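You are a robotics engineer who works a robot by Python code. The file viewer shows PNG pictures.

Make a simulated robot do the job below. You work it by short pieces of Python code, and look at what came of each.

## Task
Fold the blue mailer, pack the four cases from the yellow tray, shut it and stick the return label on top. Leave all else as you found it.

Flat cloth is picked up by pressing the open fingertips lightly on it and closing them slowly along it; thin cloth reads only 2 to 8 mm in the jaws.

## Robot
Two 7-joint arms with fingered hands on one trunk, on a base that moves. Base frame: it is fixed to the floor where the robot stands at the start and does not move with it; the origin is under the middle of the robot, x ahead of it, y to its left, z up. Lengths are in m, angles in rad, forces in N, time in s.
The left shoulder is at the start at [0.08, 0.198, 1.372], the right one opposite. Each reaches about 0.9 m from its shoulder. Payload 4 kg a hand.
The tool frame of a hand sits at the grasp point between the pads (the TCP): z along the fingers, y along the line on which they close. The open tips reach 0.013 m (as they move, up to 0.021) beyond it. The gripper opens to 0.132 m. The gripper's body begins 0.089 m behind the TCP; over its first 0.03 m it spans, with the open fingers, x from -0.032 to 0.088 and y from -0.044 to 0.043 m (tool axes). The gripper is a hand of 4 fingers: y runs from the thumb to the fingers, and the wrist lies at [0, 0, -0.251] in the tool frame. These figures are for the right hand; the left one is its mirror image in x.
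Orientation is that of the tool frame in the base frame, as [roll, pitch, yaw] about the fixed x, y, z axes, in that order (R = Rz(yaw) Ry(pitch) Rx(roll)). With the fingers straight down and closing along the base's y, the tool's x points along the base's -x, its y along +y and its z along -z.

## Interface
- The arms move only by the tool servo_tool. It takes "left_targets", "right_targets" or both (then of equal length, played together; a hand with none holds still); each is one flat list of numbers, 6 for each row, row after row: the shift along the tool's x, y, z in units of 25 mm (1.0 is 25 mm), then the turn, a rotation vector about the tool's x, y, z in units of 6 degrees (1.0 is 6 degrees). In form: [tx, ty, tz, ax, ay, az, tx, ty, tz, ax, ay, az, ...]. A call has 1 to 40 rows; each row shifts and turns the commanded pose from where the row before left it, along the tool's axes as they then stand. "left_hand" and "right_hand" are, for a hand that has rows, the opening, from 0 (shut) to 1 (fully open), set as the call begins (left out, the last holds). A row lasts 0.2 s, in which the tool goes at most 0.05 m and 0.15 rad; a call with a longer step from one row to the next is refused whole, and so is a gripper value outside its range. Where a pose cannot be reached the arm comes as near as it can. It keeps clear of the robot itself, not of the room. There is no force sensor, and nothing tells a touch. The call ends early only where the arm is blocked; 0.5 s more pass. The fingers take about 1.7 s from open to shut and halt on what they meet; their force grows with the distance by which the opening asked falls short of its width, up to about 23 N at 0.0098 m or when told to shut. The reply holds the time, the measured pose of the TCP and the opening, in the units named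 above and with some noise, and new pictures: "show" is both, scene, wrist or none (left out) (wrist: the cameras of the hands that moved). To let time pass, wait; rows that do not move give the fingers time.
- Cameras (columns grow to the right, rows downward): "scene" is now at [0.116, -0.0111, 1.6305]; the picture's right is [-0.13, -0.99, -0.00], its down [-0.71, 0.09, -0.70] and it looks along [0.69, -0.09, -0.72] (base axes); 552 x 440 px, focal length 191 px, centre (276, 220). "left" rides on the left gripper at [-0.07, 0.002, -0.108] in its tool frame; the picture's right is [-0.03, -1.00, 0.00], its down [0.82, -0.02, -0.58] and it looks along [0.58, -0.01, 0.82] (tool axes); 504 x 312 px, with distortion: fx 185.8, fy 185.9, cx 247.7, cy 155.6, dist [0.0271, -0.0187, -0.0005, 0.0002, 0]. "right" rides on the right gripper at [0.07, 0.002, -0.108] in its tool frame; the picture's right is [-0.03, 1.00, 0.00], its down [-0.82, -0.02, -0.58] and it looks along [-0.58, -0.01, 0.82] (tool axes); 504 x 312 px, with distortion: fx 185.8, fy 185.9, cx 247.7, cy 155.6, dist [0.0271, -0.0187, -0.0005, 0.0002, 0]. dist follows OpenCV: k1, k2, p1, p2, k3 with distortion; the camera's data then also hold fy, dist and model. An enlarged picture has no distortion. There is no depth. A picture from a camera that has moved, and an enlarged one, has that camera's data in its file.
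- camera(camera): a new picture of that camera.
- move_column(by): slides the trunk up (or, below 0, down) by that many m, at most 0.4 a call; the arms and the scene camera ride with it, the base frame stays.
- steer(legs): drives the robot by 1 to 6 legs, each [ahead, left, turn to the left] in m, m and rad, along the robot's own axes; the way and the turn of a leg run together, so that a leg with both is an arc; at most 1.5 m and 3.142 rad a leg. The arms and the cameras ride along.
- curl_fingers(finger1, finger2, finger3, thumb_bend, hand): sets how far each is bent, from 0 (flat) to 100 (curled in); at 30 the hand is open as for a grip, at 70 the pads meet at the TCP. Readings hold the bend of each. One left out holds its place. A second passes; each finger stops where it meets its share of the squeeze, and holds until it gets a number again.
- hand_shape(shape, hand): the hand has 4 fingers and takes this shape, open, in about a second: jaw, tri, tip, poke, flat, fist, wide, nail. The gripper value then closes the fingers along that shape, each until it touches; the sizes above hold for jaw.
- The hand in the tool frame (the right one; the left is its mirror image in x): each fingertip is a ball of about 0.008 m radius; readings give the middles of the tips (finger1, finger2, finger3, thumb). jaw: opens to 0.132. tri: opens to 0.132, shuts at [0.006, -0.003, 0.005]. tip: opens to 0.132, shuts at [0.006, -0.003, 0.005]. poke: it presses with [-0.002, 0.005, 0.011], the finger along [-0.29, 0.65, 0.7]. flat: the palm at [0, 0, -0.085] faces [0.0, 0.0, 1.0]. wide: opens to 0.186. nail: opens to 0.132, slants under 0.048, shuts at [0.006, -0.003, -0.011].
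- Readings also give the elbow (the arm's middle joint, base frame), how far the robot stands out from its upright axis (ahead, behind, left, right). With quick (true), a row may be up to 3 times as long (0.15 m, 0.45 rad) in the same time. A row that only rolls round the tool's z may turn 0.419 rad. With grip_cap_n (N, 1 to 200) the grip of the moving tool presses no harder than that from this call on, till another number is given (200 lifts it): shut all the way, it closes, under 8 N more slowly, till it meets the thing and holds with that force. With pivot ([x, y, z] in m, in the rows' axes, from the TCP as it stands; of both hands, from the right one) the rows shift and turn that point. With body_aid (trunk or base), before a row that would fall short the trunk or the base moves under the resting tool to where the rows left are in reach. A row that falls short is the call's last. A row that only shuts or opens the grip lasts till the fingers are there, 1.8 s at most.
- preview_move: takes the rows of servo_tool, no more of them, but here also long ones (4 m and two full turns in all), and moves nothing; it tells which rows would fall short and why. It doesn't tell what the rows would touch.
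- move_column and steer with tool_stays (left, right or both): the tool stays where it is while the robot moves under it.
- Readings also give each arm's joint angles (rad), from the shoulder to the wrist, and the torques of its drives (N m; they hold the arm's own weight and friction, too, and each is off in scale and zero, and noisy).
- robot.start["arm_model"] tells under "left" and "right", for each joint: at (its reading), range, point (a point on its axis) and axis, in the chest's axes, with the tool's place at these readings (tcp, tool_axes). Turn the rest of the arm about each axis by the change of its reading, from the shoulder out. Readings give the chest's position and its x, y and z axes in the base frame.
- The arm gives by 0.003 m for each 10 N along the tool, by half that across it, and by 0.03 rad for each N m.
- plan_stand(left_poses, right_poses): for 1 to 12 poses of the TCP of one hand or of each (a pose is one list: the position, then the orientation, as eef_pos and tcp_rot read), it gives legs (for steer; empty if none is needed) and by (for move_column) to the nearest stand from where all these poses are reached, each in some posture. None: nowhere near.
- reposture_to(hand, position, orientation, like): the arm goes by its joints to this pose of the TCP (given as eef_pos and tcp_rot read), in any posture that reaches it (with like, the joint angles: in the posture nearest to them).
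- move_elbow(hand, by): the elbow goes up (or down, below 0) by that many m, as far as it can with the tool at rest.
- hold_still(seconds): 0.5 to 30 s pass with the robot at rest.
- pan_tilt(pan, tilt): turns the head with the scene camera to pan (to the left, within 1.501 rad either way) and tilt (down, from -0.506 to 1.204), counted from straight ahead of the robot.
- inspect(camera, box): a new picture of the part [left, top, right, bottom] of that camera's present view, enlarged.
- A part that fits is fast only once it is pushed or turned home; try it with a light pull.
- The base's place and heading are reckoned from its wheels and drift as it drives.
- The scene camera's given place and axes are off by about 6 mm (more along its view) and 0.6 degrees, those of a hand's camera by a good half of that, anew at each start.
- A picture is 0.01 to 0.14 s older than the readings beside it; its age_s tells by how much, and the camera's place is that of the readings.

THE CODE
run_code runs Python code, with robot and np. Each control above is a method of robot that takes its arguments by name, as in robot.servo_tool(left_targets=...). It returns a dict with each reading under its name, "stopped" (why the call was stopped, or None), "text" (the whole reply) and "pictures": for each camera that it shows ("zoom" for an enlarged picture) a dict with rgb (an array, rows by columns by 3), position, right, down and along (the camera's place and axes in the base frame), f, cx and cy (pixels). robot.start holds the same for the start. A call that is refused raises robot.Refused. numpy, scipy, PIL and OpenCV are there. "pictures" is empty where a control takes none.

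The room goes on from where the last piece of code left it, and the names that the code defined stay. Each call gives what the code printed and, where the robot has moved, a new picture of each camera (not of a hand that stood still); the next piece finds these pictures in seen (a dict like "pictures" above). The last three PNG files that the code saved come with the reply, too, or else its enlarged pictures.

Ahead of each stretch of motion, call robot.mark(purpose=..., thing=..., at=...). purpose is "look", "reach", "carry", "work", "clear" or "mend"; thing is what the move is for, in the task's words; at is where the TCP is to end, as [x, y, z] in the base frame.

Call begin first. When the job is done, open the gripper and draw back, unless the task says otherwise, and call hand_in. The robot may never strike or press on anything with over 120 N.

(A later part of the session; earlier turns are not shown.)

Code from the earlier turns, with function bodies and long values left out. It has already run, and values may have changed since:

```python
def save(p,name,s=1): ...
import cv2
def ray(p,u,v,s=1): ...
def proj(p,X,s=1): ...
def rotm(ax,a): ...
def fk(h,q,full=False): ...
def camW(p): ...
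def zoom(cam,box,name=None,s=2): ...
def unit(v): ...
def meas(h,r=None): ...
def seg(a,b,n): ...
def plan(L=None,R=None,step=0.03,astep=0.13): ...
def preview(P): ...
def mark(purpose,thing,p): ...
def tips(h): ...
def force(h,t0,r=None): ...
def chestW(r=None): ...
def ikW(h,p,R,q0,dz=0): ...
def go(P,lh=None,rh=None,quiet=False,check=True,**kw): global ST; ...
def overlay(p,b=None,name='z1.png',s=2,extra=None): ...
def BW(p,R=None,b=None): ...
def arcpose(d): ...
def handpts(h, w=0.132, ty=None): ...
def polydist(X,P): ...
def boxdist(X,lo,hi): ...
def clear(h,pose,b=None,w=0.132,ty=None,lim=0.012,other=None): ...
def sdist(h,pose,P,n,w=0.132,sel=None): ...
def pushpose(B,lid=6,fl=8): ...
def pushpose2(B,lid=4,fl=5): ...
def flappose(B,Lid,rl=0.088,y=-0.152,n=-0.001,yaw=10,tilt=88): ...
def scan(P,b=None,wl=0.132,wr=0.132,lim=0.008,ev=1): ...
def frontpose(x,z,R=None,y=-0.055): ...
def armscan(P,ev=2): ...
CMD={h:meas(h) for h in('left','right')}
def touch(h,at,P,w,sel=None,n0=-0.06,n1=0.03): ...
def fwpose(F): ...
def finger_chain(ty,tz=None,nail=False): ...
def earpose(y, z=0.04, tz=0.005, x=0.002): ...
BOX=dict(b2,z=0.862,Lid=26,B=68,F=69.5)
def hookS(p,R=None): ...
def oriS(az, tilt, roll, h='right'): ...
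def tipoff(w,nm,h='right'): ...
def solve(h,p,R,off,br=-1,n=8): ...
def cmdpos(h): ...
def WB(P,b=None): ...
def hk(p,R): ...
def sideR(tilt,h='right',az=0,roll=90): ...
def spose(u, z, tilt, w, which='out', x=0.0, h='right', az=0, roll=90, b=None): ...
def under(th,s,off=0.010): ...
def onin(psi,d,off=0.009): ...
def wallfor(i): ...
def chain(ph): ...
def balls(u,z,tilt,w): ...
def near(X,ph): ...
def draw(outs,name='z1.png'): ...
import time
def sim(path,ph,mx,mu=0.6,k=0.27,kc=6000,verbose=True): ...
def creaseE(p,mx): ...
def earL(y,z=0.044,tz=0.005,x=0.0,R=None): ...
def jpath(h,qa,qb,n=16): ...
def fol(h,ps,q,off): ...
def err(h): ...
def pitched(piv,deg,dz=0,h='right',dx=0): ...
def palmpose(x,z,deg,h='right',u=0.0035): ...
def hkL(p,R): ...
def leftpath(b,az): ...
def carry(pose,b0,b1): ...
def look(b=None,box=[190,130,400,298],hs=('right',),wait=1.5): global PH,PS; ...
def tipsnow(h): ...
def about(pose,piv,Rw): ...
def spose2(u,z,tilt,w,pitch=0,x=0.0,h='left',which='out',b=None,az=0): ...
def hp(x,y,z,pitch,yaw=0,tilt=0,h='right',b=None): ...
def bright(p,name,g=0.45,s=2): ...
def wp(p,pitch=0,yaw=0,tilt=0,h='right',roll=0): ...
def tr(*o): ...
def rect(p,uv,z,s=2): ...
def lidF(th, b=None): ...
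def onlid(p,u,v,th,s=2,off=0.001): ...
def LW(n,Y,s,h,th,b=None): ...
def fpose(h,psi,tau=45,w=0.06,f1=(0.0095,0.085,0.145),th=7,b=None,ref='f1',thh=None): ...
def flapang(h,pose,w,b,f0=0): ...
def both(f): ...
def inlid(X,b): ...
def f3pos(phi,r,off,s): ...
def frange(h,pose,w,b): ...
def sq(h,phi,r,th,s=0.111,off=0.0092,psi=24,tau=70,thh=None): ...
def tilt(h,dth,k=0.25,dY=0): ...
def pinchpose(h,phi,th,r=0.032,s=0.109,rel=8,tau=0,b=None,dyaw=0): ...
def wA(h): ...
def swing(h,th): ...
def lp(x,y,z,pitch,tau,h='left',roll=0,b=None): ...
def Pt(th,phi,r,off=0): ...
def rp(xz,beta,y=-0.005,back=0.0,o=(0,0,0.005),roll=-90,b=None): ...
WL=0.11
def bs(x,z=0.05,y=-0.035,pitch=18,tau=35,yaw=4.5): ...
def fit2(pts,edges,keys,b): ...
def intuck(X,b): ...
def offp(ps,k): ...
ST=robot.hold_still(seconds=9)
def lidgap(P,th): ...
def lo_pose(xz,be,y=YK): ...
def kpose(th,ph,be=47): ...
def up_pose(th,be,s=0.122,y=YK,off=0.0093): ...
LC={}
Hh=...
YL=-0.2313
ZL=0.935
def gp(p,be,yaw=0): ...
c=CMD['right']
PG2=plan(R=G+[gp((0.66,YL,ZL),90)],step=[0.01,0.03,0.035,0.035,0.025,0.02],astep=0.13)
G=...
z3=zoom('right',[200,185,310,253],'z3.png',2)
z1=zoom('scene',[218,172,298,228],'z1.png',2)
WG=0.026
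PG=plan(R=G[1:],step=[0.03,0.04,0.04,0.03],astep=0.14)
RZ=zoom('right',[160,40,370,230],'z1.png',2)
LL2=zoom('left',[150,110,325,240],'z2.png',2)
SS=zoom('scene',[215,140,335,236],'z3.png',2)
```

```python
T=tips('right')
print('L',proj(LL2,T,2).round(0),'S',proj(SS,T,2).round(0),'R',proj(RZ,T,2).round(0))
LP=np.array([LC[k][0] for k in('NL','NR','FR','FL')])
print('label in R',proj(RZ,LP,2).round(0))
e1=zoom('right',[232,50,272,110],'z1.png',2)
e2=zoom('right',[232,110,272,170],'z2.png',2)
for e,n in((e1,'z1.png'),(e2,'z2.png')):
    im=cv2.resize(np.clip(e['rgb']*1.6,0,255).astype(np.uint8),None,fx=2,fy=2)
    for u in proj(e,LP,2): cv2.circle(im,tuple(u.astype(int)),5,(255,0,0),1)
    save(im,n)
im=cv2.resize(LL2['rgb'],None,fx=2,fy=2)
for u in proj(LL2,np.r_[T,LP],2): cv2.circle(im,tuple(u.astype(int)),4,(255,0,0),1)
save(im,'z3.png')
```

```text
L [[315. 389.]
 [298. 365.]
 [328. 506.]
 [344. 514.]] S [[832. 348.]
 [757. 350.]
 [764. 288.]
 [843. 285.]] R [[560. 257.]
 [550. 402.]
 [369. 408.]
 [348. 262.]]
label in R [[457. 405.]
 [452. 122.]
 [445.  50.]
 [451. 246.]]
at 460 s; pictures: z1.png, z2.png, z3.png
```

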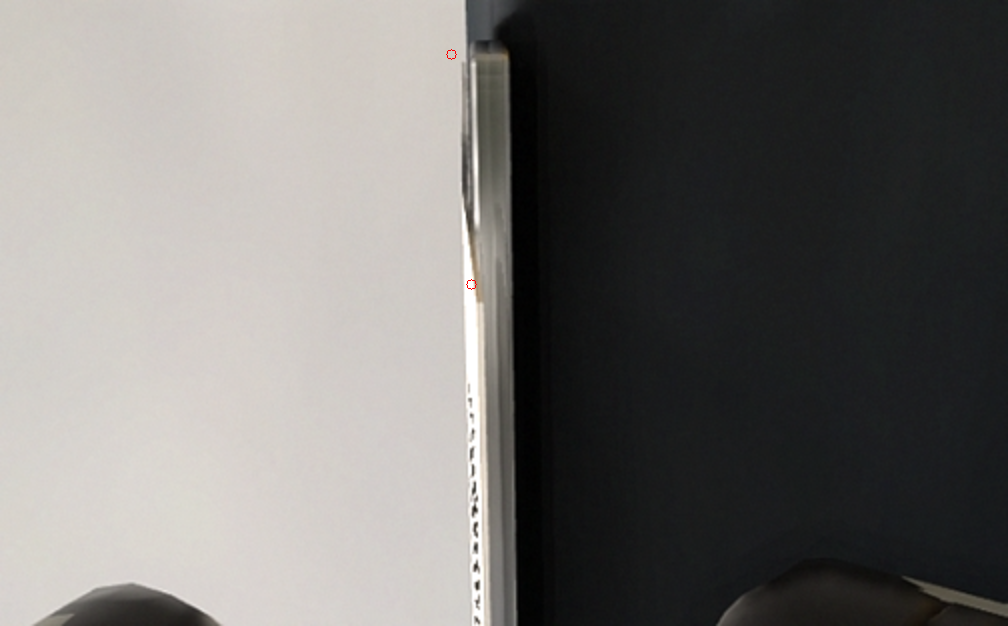

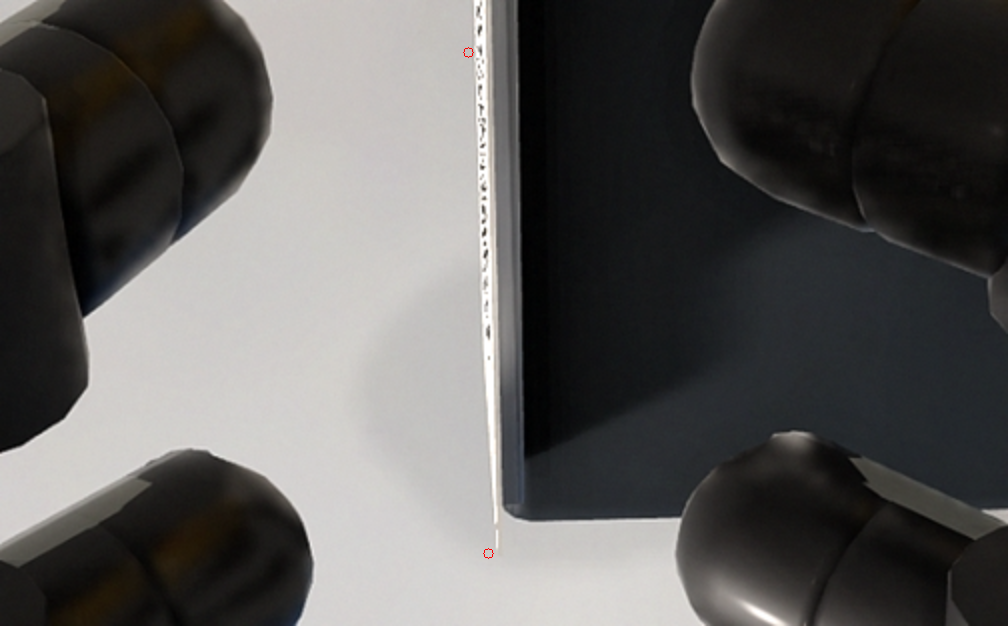

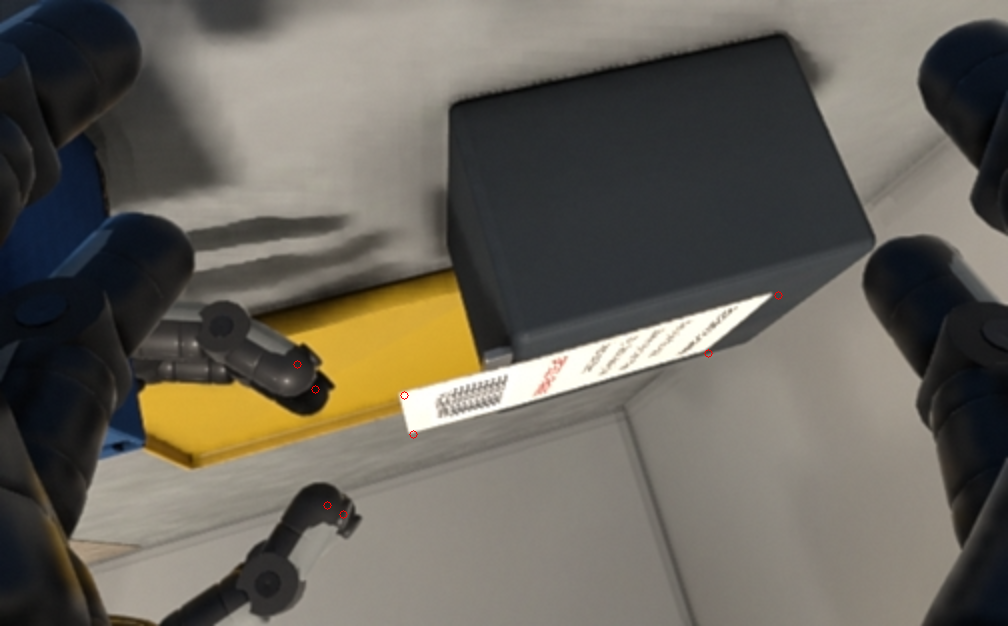

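```python
GL=gp((0.659,YL+0.0005,0.9345),90)
mark('reach','the return label',GL[0])
go(plan(R=[GL],step=0.013))
print(tips('right').round(4))
go({'right':[GL]},rh=0.0,grip_cap_n=10)
time.sleep(1.5)
RZ=zoom('right',[190,40,330,200],'z1.png',2)
LL2=zoom('left',[170,130,320,240],'z2.png',2)
SS=zoom('scene',[276,142,330,192],'z3.png',2)
print(tips('right').round(4),ST['right_fingertips'])
```

```text
right pos [ 0.6589 -0.2316  0.9344] err mm [-0.1 -0.8 -0.1] rot err deg [-0.1 -0.2  0. ] w 0.0252 q [-0.223, 0.178, -0.063, 1.401, -1.772, -0.26, -1.237] tau [0.02, 14.63, 7.88, 7.45, -0.23, -0.18, -0.17]
[[ 0.6644 -0.2499  0.9137]
 [ 0.664  -0.2141  0.9129]
 [ 0.664  -0.2134  0.9548]
 [ 0.6647 -0.2494  0.9555]]
right pos [ 0.6593 -0.2314  0.9349] err mm [ 0.3 -0.6  0.4] rot err deg [-0.1 -0.2  0. ] w 0.0 q [-0.223, 0.18, -0.061, 1.4, -1.768, -0.26, -1.241] tau [-0.62, 13.06, 5.87, 6.13, -0.15, -0.21, -0.07]
[[ 0.6629 -0.2497  0.9284]
 [ 0.6633 -0.2133  0.9293]
 [ 0.6643 -0.2136  0.9407]
 [ 0.6648 -0.2491  0.9411]] [[0.0183, 0.0065, 0.0035], [-0.0181, 0.0056, 0.004], [-0.0178, -0.0058, 0.005], [0.0177, -0.0061, 0.0055]]
at 463 s; pictures: scene, right, z1.png, z2.png, z3.png
```

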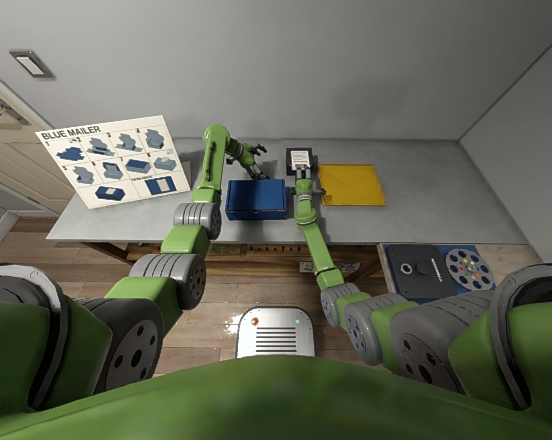

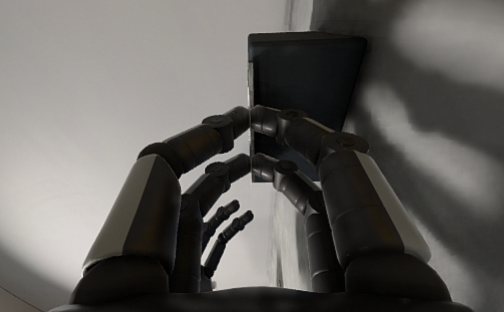

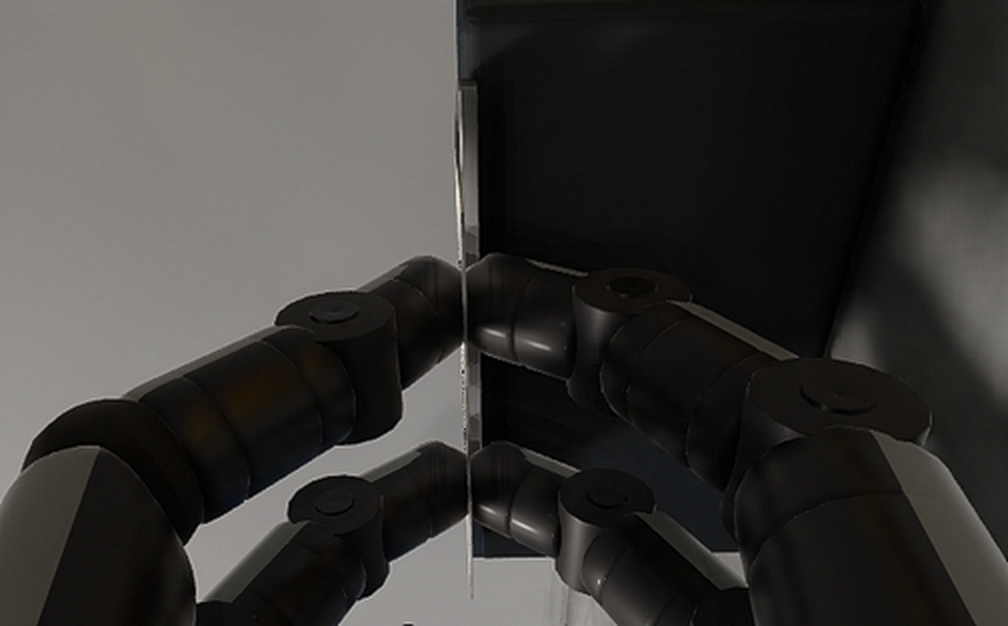

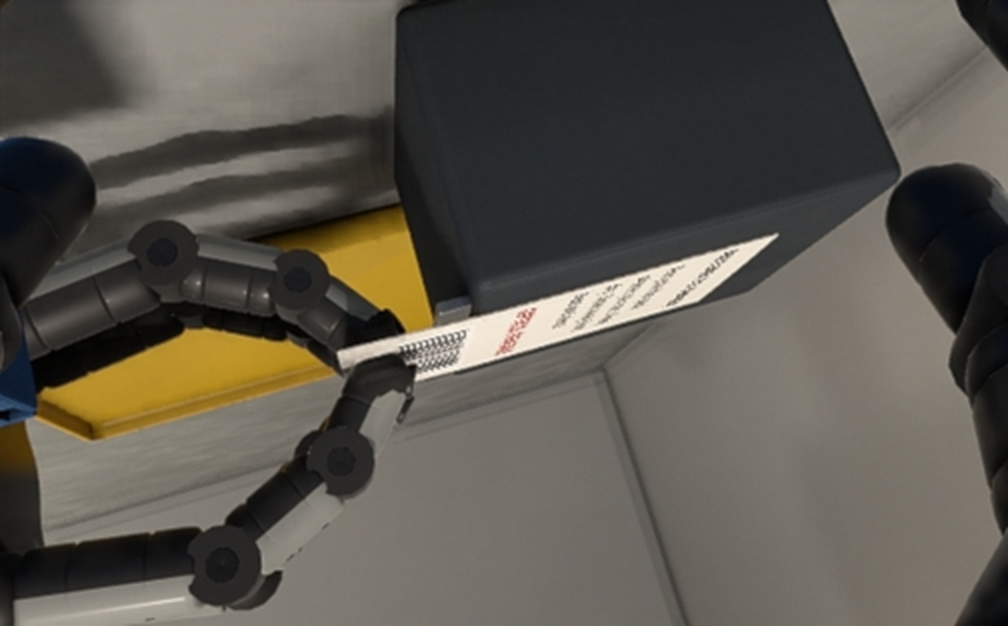

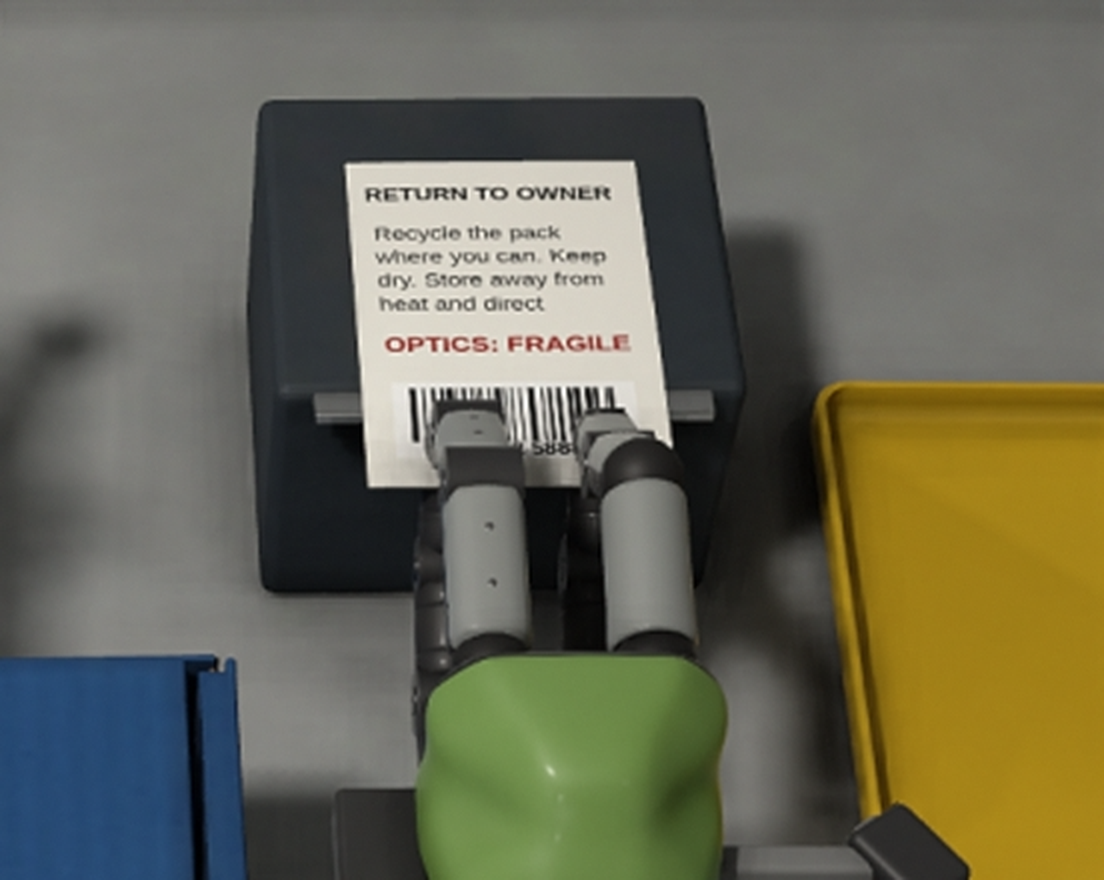

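```python
def peel(al,dz=0,dx=0):
    a=np.radians(al);L=0.109
    return gp((0.768-L*np.cos(a)+dx,YL+0.0005,0.9345+L*np.sin(a)+dz),90-al)
tr0=np.array(ST['right_joint torques'])
PP=[peel(3,0.001,-0.001),peel(8,0.005,-0.004)]
mark('carry','the return label',PP[-1][0])
go(plan(R=PP,step=0.004))
time.sleep(0.8)
RZ=zoom('right',[190,30,330,200],'z1.png',2)
LL2=zoom('left',[170,130,320,240],'z2.png',2)
SS=zoom('scene',[276,142,330,192],'z3.png',2)
print(ST['right_fingertips'],force('right',tr0).round(1))
```

```text
right pos [ 0.6562 -0.2322  0.9555] err mm [ 0.1 -1.4  0.8] rot err deg [-0.  -0.3 -0.1] w 0.0 q [-0.222, -0.113, 0.517, 1.227, -0.761, -0.337, -2.203] tau [-0.06, 14.24, 8.85, 7.07, -0.14, 0.69, -0.19]
[[0.0183, 0.0065, 0.0035], [-0.0181, 0.0056, 0.004], [-0.0178, -0.0058, 0.005], [0.0177, -0.0061, 0.0055]] [ 0.2 -1.9 -3.3]
at 464 s; pictures: scene, right, z1.png, z2.png, z3.png
```

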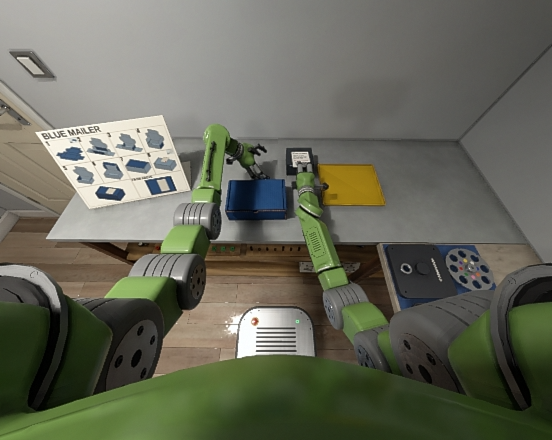

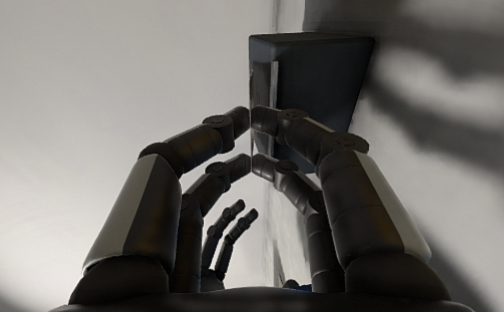

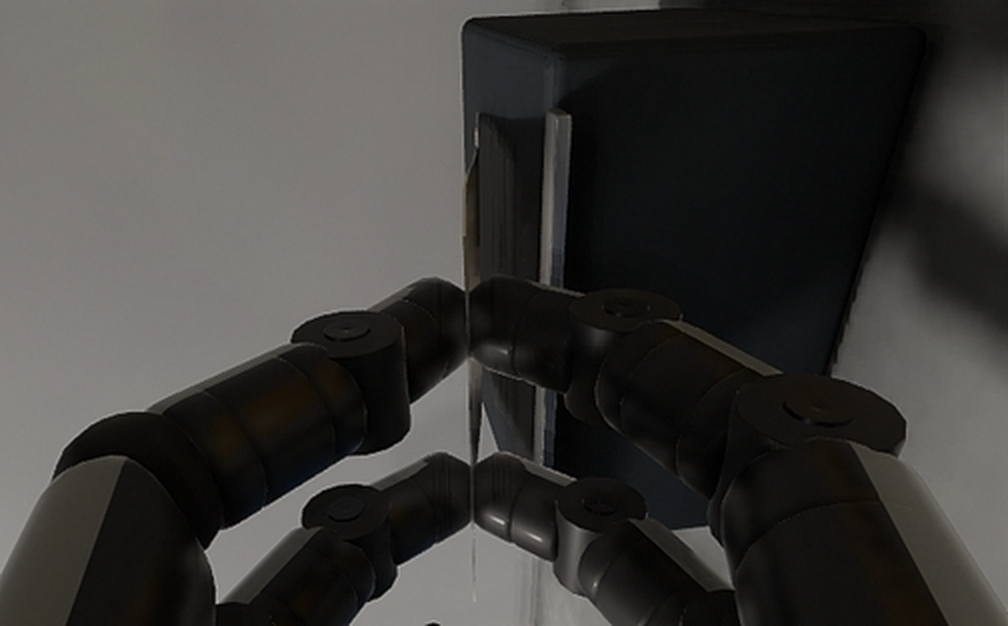

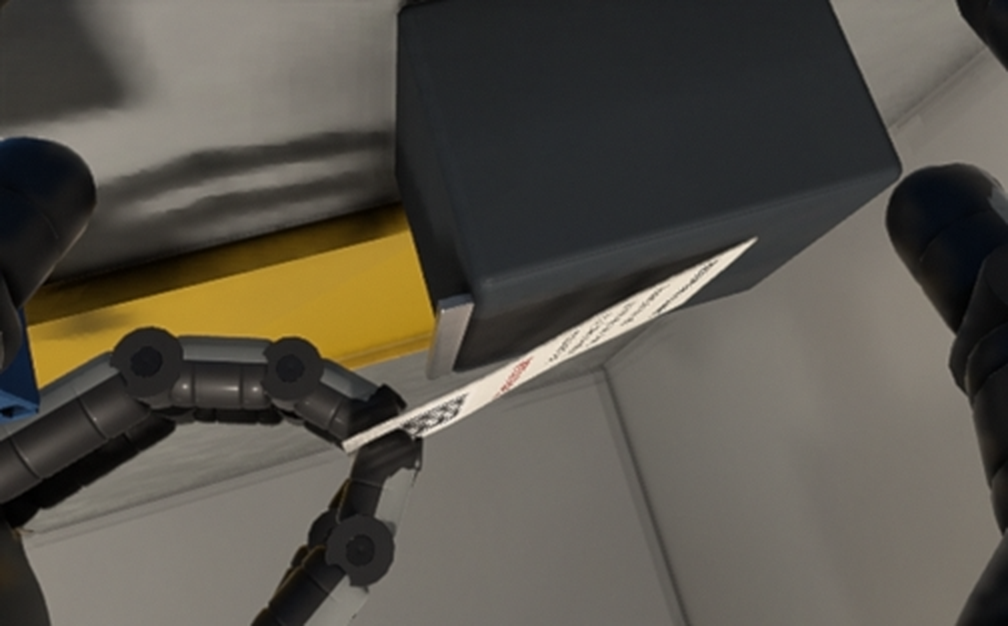

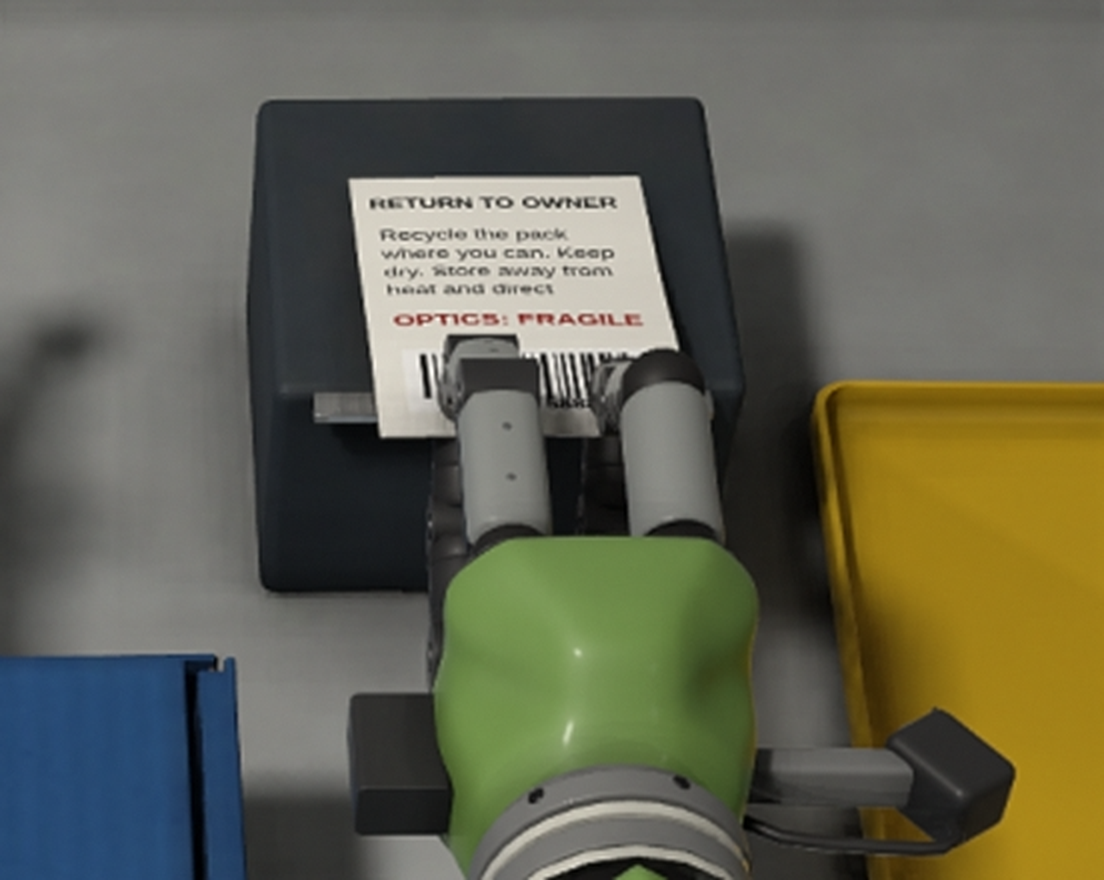

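```python
C1=[gp((0.648,YL,0.985),78),gp((0.615,-0.222,1.015),74)]
mark('carry','the return label',C1[-1][0])
go(plan(R=C1,step=0.016))
time.sleep(1.0)
RZ=zoom('right',[190,30,360,210],'z1.png',2)
LL2=zoom('left',[130,140,320,290],'z2.png',2)
SS=zoom('scene',[276,138,330,188],'z3.png',2)
print(ST['right_fingertips'])
```

```text
right pos [ 0.6163 -0.2227  1.0149] err mm [ 1.3 -0.7 -0.1] rot err deg [-0.1 -0.1 -0.1] w 0.0 q [-0.269, -0.384, 0.923, 1.318, -0.264, -0.719, -2.508] tau [-0.87, 11.17, 9.15, 7.39, -0.24, 0.79, -0.1]
[[0.0183, 0.0065, 0.0035], [-0.0181, 0.0056, 0.004], [-0.0178, -0.0058, 0.005], [0.0177, -0.0061, 0.0055]]
at 466 s; pictures: scene, right, z1.png, z2.png, z3.png
```

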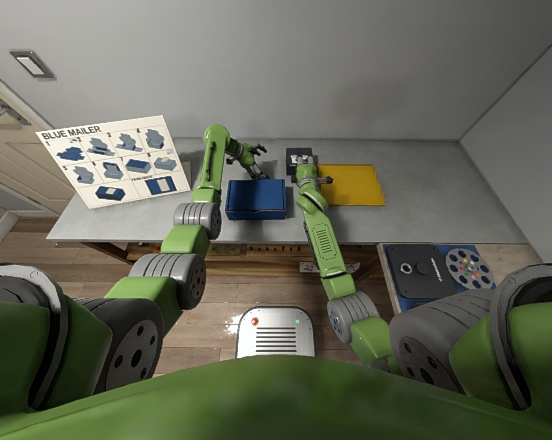

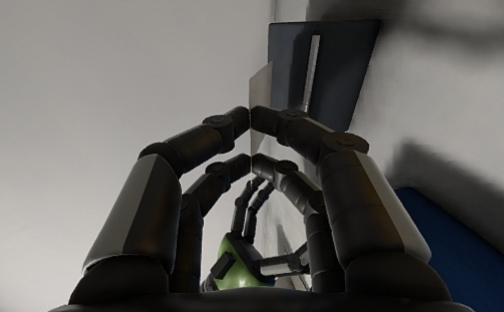

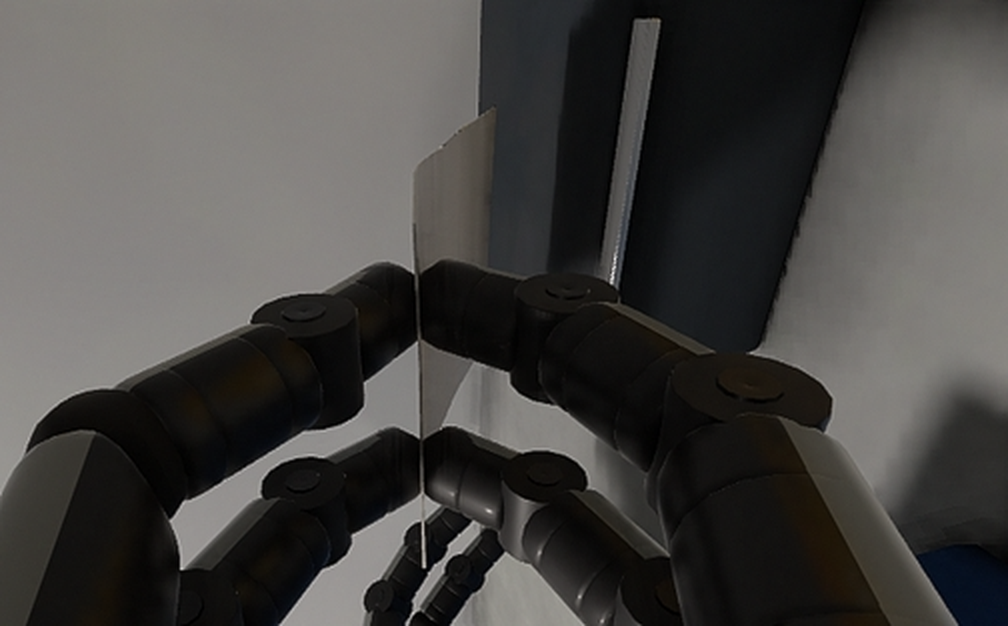

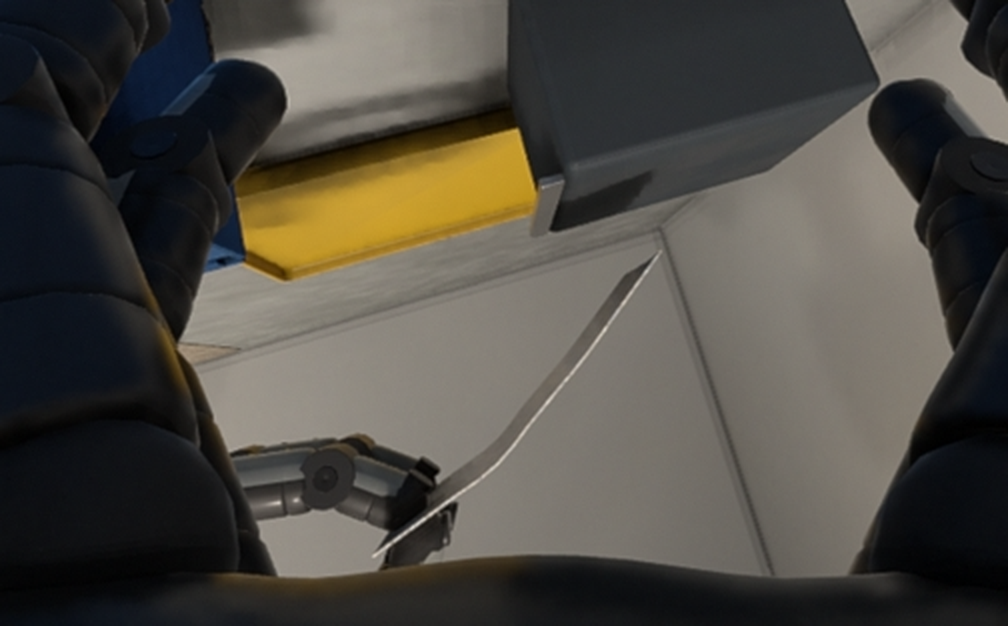

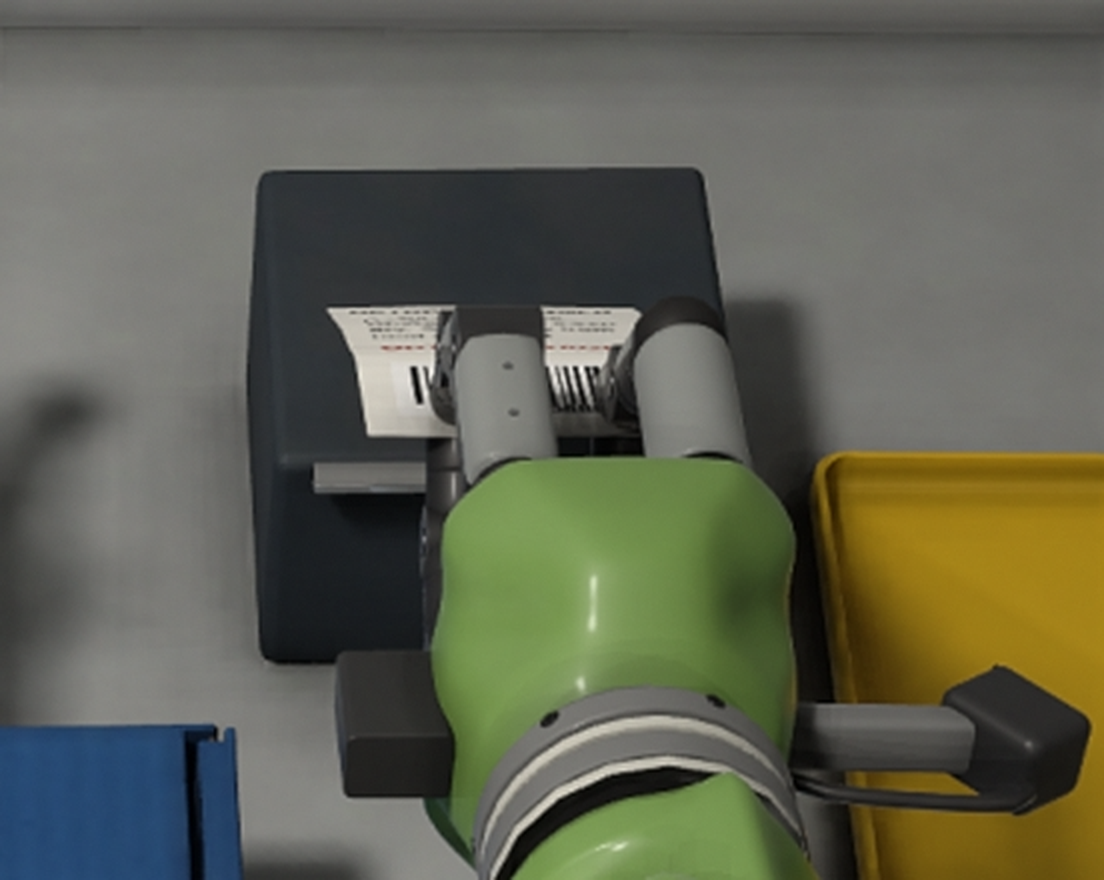

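```python
print(tr((LL2,374,556,2),(SS,367,436,2)),tr((LL2,495,468,2),(SS,354,357,2)),tr((LL2,661,250,2),(SS,328,308,2)),tr((RZ,496,107,2),(SS,640,309,2)),tr((RZ,426,567,2),(SS,367,436,2)))
p,R=meas('right')
for uv in[(374,556),(495,468),(578,366),(661,250)]:
    o,d=ray(LL2,*uv,2);X=o+d*(-0.1835-o[1])/d[1];print(X.round(4),((X-p)@R).round(4))
BS=zoom('scene',[218,170,298,230],'z1.png',2)
overlay(BS,BOX,'z2.png')
print(tips('left').round(4))
```

```text
(array([ 0.6097, -0.1848,  1.0168]), np.float64(1.6)) (array([ 0.6449, -0.1845,  1.0067]), np.float64(1.9)) (array([ 0.7086, -0.1841,  0.9641]), np.float64(1.9)) (array([ 0.7106, -0.2607,  0.9624]), np.float64(1.9)) (array([ 0.6099, -0.1842,  1.0164]), np.float64(1.9))
[ 0.6088 -0.1835  1.0154] [-0.0392  0.0015 -0.0074]
[ 0.6437 -0.1835  1.0052] [-0.0393  0.0017  0.0289]
[ 0.673  -0.1835  0.987 ] [-0.0393  0.0112  0.0621]
[ 0.7071 -0.1835  0.9627] [-0.0394  0.0252  0.1016]
[[ 0.624  -0.0544  0.9016]
 [ 0.6205 -0.0841  0.9218]
 [ 0.7393 -0.0725  0.9599]
 [ 0.7433 -0.0425  0.9405]]
at 466 s; pictures: z1.png, z2.png
```

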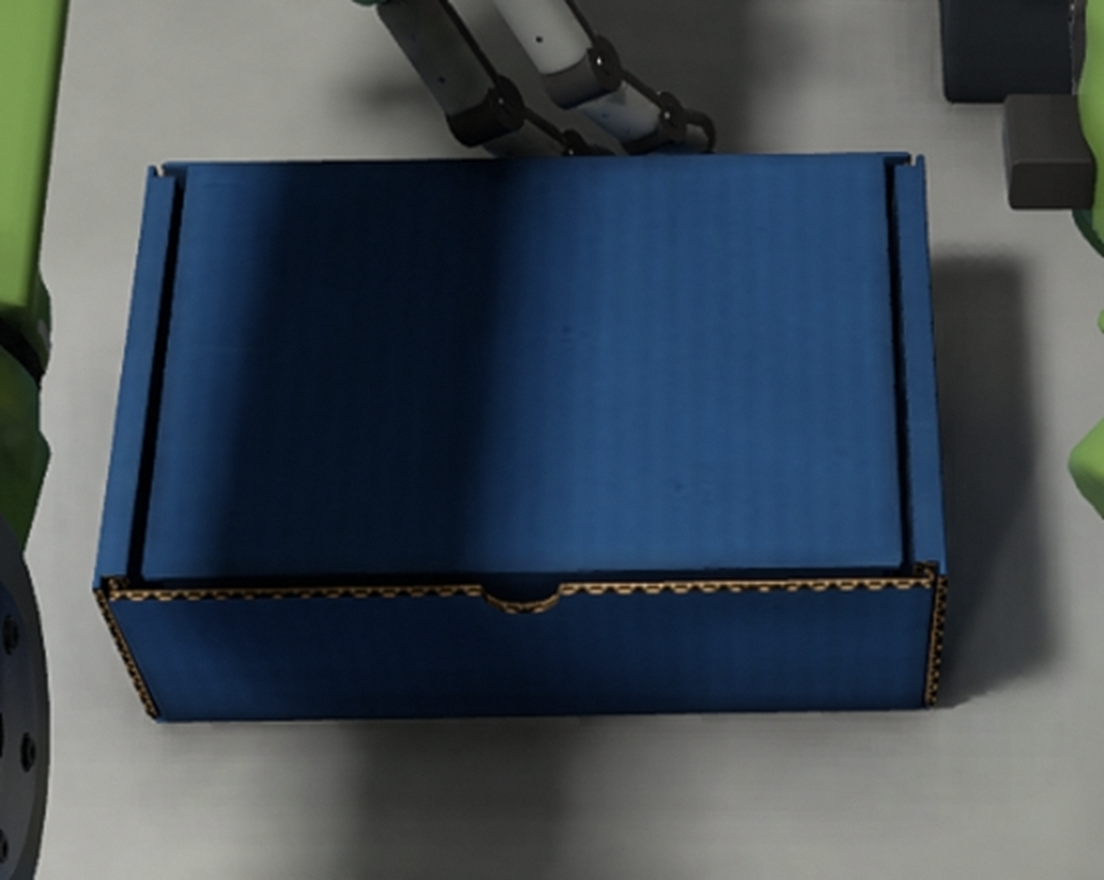

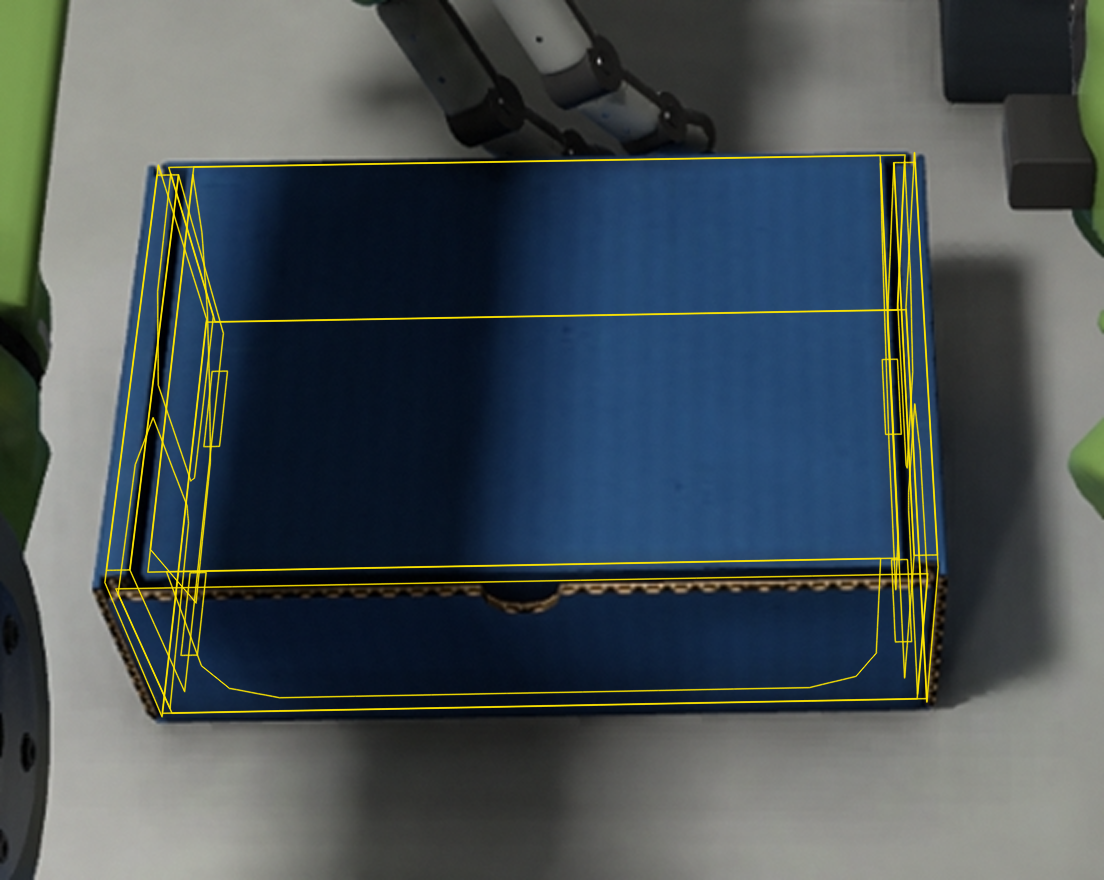

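```python
BOX.update(x=0.5215,y=-0.0412,yaw=0.7,Lid=92.5)
YLB=-0.0195;XF=0.061;ZLID=0.0757
def rq(span,h,be,xf=None): return rp(((XF if xf is None else xf)-span,ZLID+h),be,YLB-0.0008,o=(0,0.0005,0.0045))
def lq(x,h,y=YLB,pitch=0,tau=0,yaw=0):
    R=rotm([0,0,1],np.radians(yaw))@rotm([0,1,0],-np.radians(pitch))@rotm([1,0,0],-np.radians(tau))@sideR(0,'left')@rotm([0,0,1],np.radians(90))
    return BW(np.array([x,y,ZLID+0.008+h])-R@np.array([0,0,0.005]),R)
cl=CMD['left']
L1=[(cl[0]+[0.008,0,0.035],cl[1]),lq(0.14,0.06,y=-0.02,pitch=10,tau=22),lq(0.10,0.075,pitch=4,tau=8),lq(0.075,0.06)]
R1=[gp((0.575,-0.212,1.015),74),gp((0.525,-0.175,1.014),74),gp((0.497,-0.11,1.01),74,0.7),rq(0.088,0.06,74)]
P1=plan(L=L1,R=R1,step=0.022,astep=0.1)
n=len(P1['left']);print(n)
scan(P1,BOX,wl=lambda i:max(0.0,0.11-0.014*i),wr=0.0,lim=0.02)
armscan(P1,2);preview(P1)
P2=plan(L=L1+[lq(0.044,0.02),lq(0.044,0),lq(-0.035,0)],R=R1+[rq(0.094,0.04,66),rq(0.09,0.035,65),rq(0.18,0.05,65)],step=0.022,astep=0.1)
print('----');scan({h:v[n:] for h,v in P2.items()},BOX,wl=0,wr=0.0,lim=0.03);preview(P2)
```

```text
12
0 {'left': {'B': ('f11', 11), 'Lid': ('f11', 11)}}
l 0 [ 0.684 -0.06   0.953] [-0.01  0.7   0.34  0.7   1.09 -1.67 -2.63] j3 [0.14 0.08 1.19] j4 [0.3  0.08 1.13] 
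l 2 [ 0.679 -0.059  0.984] [-0.03  0.73  0.41  0.68  1.08 -1.82 -2.5 ] j3 [0.14 0.08 1.19] j4 [0.31 0.07 1.15] 
l 4 [ 0.661 -0.058  1.01 ] [-0.08  0.79  0.48  0.61  1.05 -2.04 -2.33] j3 [0.15 0.07 1.2 ] j4 [0.32 0.06 1.18] 
l 6 [ 0.641 -0.058  1.018] [-0.13  0.76  0.56  0.59  1.02 -2.19 -2.18] j3 [0.14 0.07 1.19] j4 [0.31 0.04 1.19] 
l 8 [ 0.621 -0.059  1.026] [-0.18  0.75  0.64  0.54  0.99 -2.33 -2.05] j3 [0.14 0.06 1.19] j4 [0.31 0.03 1.2 ] 
l 10 [ 0.605 -0.059  1.016] [-0.22  0.74  0.66  0.51  0.95 -2.4  -1.98] j3 [0.14 0.06 1.19] j4 [0.31 0.02 1.2 ] 
l 11 [ 0.597 -0.06   1.011] [-0.24  0.74  0.67  0.49  0.93 -2.43 -1.95] j3 [0.14 0.05 1.19] j4 [0.3  0.01 1.2 ] 
r 0 [ 0.595 -0.217  1.015] [-0.29 -0.45  0.93  1.38 -0.29 -0.74 -2.47] j3 [-0.04 -0.33  1.16] j4 [ 0.06 -0.3   1.03] 
r 2 [ 0.558 -0.2    1.015] [-0.38 -0.55  0.93  1.49 -0.39 -0.8  -2.34] j3 [-0.05 -0.35  1.17] j4 [ 0.04 -0.31  1.03] 
r 4 [ 0.525 -0.175  1.014] [-0.5  -0.61  0.92  1.57 -0.5  -0.88 -2.18] j3 [-0.06 -0.36  1.18] j4 [ 0.02 -0.32  1.03] 
r 6 [ 0.511 -0.142  1.012] [-0.61 -0.59  0.9   1.56 -0.58 -0.97 -2.05] j3 [-0.05 -0.37  1.18] j4 [ 0.02 -0.32  1.03] 
r 8 [ 0.497 -0.11   1.01 ] [-0.72 -0.55  0.88  1.54 -0.64 -1.06 -1.94] j3 [-0.04 -0.37  1.17] j4 [ 0.03 -0.31  1.02] 
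r 10 [ 0.493 -0.078  1.003] [-0.81 -0.48  0.86  1.47 -0.68 -1.13 -1.84] j3 [-0.02 -0.37  1.17] j4 [ 0.04 -0.3   1.02] 
r 11 [ 0.491 -0.062  0.999] [-0.85 -0.44  0.84  1.43 -0.7  -1.16 -1.8 ] j3 [-0.02 -0.37  1.16] j4 [ 0.05 -0.29  1.02] 
12 rows: every row is in reach
left fingertips at the last pose, as now bent (base frame): [[0.829, -0.104, 1.006], [0.835, -0.139, 1.006], [0.959, -0.118, 1.006], [0.953, -0.083, 1.005]]
right fingertips at the last pose, as now bent (base frame): [[0.795, -0.147, 0.992], [0.789, -0.111, 0.992], [0.793, -0.11, 1.004], [0.799, -0.146, 1.004]]
----
0 {'right': {'F': ('f11', 22), 'Lid': ('f11', 26), 'Tk': ('f11', 26)}}
1 {'right': {'F': ('f11', 18), 'Lid': ('f11', 22), 'Tk': ('f11', 22)}}
2 {'left': {'B': ('f3tip', 29), 'Lid': ('f3tip', 21), 'hand': ('f10', 20)}, 'right': {'F': ('f11', 13), 'Lid': ('f11', 17), 'Tk': ('f11', 17), 'hand': ('f32', 20)}}
3 {'left': {'B': ('th2', 13), 'Lid': ('f3tip', 1), 'hand': ('f10', 12)}, 'right': {'F': ('f11', 9), 'Lid': ('f11', 13), 'Tk': ('f11', 13), 'hand': ('f32', 12)}}
4 {'left': {'B': ('f31', 23), 'Lid': ('f3tip', 2), 'hand': ('f10', 13)}, 'right': {'F': ('f11', 13), 'Lid': ('f11', 16), 'Tk': ('f11', 16), 'hand': ('f32', 13)}}
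5 {'left': {'Lid': ('f3tip', 2), 'hand': ('f10', 15)}, 'right': {'F': ('f21', 19), 'Lid': ('f22', 25), 'Tk': ('f12', 25), 'hand': ('f3tip', 15)}}
6 {'left': {'Lid': ('f3tip', 3), 'hand': ('f10', 16)}, 'right': {'F': ('f22', 30), 'hand': ('f3tip', 16)}}
7 {'left': {'Lid': ('f3tip', 3), 'Tk': ('f21', 28), 'hand': ('f10', 18)}, 'right': {'hand': ('f3tip', 18)}}
8 {'left': {'F': ('f12', 20), 'Lid': ('f3tip', 3), 'Tk': ('f12', 18), 'hand': ('f10', 20)}, 'right': {'hand': ('f3tip', 20)}}
21 rows: every row is in reach
left fingertips at the last pose, as now bent (base frame): [[0.72, -0.122, 0.946], [0.726, -0.158, 0.946], [0.85, -0.137, 0.946], [0.844, -0.101, 0.945]]
right fingertips at the last pose, as now bent (base frame): [[0.703, -0.162, 0.982], [0.697, -0.127, 0.982], [0.703, -0.126, 0.993], [0.709, -0.161, 0.993]]
at 466 s; pictures: scene
```

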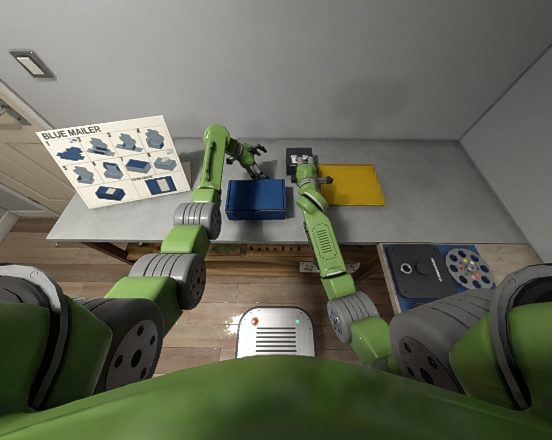

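```python
am=robot.start['arm_model']['left'];print([j['range'] for j in am['joints']] if isinstance(am,dict) and 'joints' in am else am)
q0=np.array(ST['left_joint angles'])
for pitch,tau in[(0,0),(10,0),(0,20),(0,35),(10,30),(18,35)]:
  for x in(0.044,-0.035):
    q=q0.copy()
    for w in seg(cl,lq(x,0,pitch=pitch,tau=tau),10): q,e=ikW('left',*w,q)
    pts=fk('left',q,True)[2]+chestW();print(pitch,tau,x,q.round(2),pts[3].round(2),pts[5].round(2),round(e,4))
```

```text
{'at': [-0.36774, -0.78383, 1.65998, 1.18159, 1.8572, 2.8489, -2.48727], 'range': [[-1.8675, 1.8675], [-1.15192, 2.16421], [-0.45379, 1.65806], [0.03491, 2.56563], [-2.86234, 2.86234], [-2.86234, 2.86234], [-3.00197, 3.00197]], 'point': [[0.0783, 0.1979, 0.1002], [0.0784, 0.1979, 0.0002], [-0.032, 0.2405, -0.1189], [0.11, 0.1858, -0.1985], [0.2062, 0.1487, -0.1846], [0.3772, 0.0828, -0.0873], [0.3773, 0.0827, -0.1573]], 'axis': [[-0.0011, 0.0003, 1.0], [-0.3596, -0.9331, -0.0002], [-0.3596, -0.9331, -0.0002], [-0.3596, -0.9331, -0.0002], [-0.8241, 0.3177, -0.469], [-0.6878, 0.5272, 0.4991], [-0.0014, 0.0003, 1.0]], 'slides': [False, False, False, False, False, False, False], 'tcp': [0.3775, 0.0827, -0.3386], 'tool_axes': [[-1.0, -0.0001, -0.0014], [-0.0001, 1.0, -0.0003], [0.0014, -0.0003, -1.0]]}
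0 0 0.044 [-0.26  0.52  0.7   0.66  0.91 -2.4  -1.96] [0.27 0.02 1.14] [ 0.57 -0.06  1.2 ] 0.0
0 0 -0.035 [-0.3   0.11  1.04  0.84  1.09 -2.64 -1.73] [0.21 0.03 1.11] [ 0.49 -0.06  1.2 ] 0.0
10 0 0.044 [-0.28  0.33  0.74  0.92  0.79 -2.3  -2.03] [0.24 0.02 1.11] [ 0.52 -0.06  1.2 ] 0.0
10 0 -0.035 [-0.33 -0.02  0.97  1.13  0.91 -2.48 -1.85] [0.17 0.03 1.08] [ 0.44 -0.06  1.2 ] 0.0
0 20 0.044 [-0.1   0.43  0.72  0.74  1.21 -2.31 -2.08] [0.26 0.06 1.13] [0.56 0.03 1.19] 0.0
0 20 -0.035 [-0.12  0.03  1.    0.97  1.36 -2.5  -1.88] [0.2  0.06 1.09] [0.49 0.03 1.19] 0.0
0 35 0.044 [ 0.01  0.4   0.67  0.75  1.42 -2.23 -2.19] [0.26 0.08 1.11] [0.56 0.09 1.16] 0.0
0 35 -0.035 [ 0.01  0.01  0.92  1.01  1.55 -2.4  -2.01] [0.19 0.08 1.08] [0.48 0.09 1.16] 0.0
10 30 0.044 [-0.03  0.25  0.71  0.98  1.26 -2.14 -2.27] [0.23 0.08 1.09] [0.53 0.07 1.16] 0.0
10 30 -0.035 [-0.04 -0.1   0.9   1.24  1.35 -2.27 -2.13] [0.16 0.08 1.06] [0.45 0.07 1.16] 0.0
18 35 0.044 [ 0.01  0.15  0.68  1.13  1.27 -2.   -2.44] [0.2  0.08 1.06] [0.5  0.09 1.15] 0.0002
18 35 -0.035 [ 0.01 -0.17  0.82  1.39  1.33 -2.1  -2.33] [0.13 0.08 1.04] [0.42 0.09 1.15] 0.0
at 466 s; pictures: none, as the robot has not moved
```

```python
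def lq(x,h,y=YLB,pitch=0,tau=28,yaw=0,ox=-0.018):
    R=rotm([0,0,1],np.radians(yaw))@rotm([0,1,0],-np.radians(pitch))@rotm([1,0,0],-np.radians(tau))@sideR(0,'left')@rotm([0,0,1],np.radians(90))
    return BW(np.array([x,y,ZLID+0.008+h])-R@np.array([ox,0,0.005]),R)
L1=[(cl[0]+[0.008,0,0.035],cl[1]),lq(0.145,0.045,y=-0.012,pitch=11,tau=32),lq(0.11,0.055,pitch=5,tau=30),lq(0.08,0.045)]
P1=plan(L=L1,R=R1,step=0.022,astep=0.1)
n=len(P1['left']);print(n)
scan(P1,BOX,wl=lambda i:max(0.0,0.11-0.014*i),wr=0.0,lim=0.02)
q=np.array(ST['left_joint angles']);qr=np.array(ST['right_joint angles'])
for i in range(n):
    q,e=ikW('left',*P1['left'][i],q);qr,e=ikW('right',*P1['right'][i],qr)
    a=fk('left',q,True)[2]+chestW();c_=fk('right',qr,True)[2]+chestW()
    if i>n-4: print(a[3].round(3),c_[5].round(3),np.linalg.norm(a[3]-c_[5]).round(3))
mark('carry','the return label',R1[-1][0])
go(P1,lh=0.0,grip_cap_n=10)
time.sleep(1.0)
RZ=zoom('right',[170,0,400,230],'z1.png',2)
PL=camW(robot.camera(camera='left')['pictures']['left']);save(PL,'z2.png',2)
SS=zoom('scene',[218,160,298,224],'z3.png',2)
```

```text
12
0 {'left': {'B': ('f11', 11), 'Lid': ('f11', 11)}}
[0.306 0.067 1.172] [ 0.253 -0.097  1.076] 0.197
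[0.302 0.065 1.171] [ 0.251 -0.081  1.072] 0.183
[0.299 0.064 1.169] [ 0.249 -0.065  1.069] 0.171
left pos [ 0.6013 -0.0753  1.004 ] err mm [-0.6 -2.1  0.4] rot err deg [-0.1 -0.   0. ] w 0.0341 q [-0.059, 0.609, 0.698, 0.576, 1.326, -2.274, -2.103] tau [-0.58, 19.07, 12.58, 6.67, 0.59, 0.33, 0.1]
right pos [ 0.4897 -0.0598  0.9982] err mm [-0.9  2.1 -1.2] rot err deg [-0.2 -0.1 -0.1] w 0.0 q [-0.86, -0.431, 0.841, 1.424, -0.716, -1.164, -1.785] tau [0.36, 8.91, 8.56, 7.25, -0.53, 0.29, -0.18]
at 470 s; pictures: scene, right, left, z1.png, z2.png, z3.png
```

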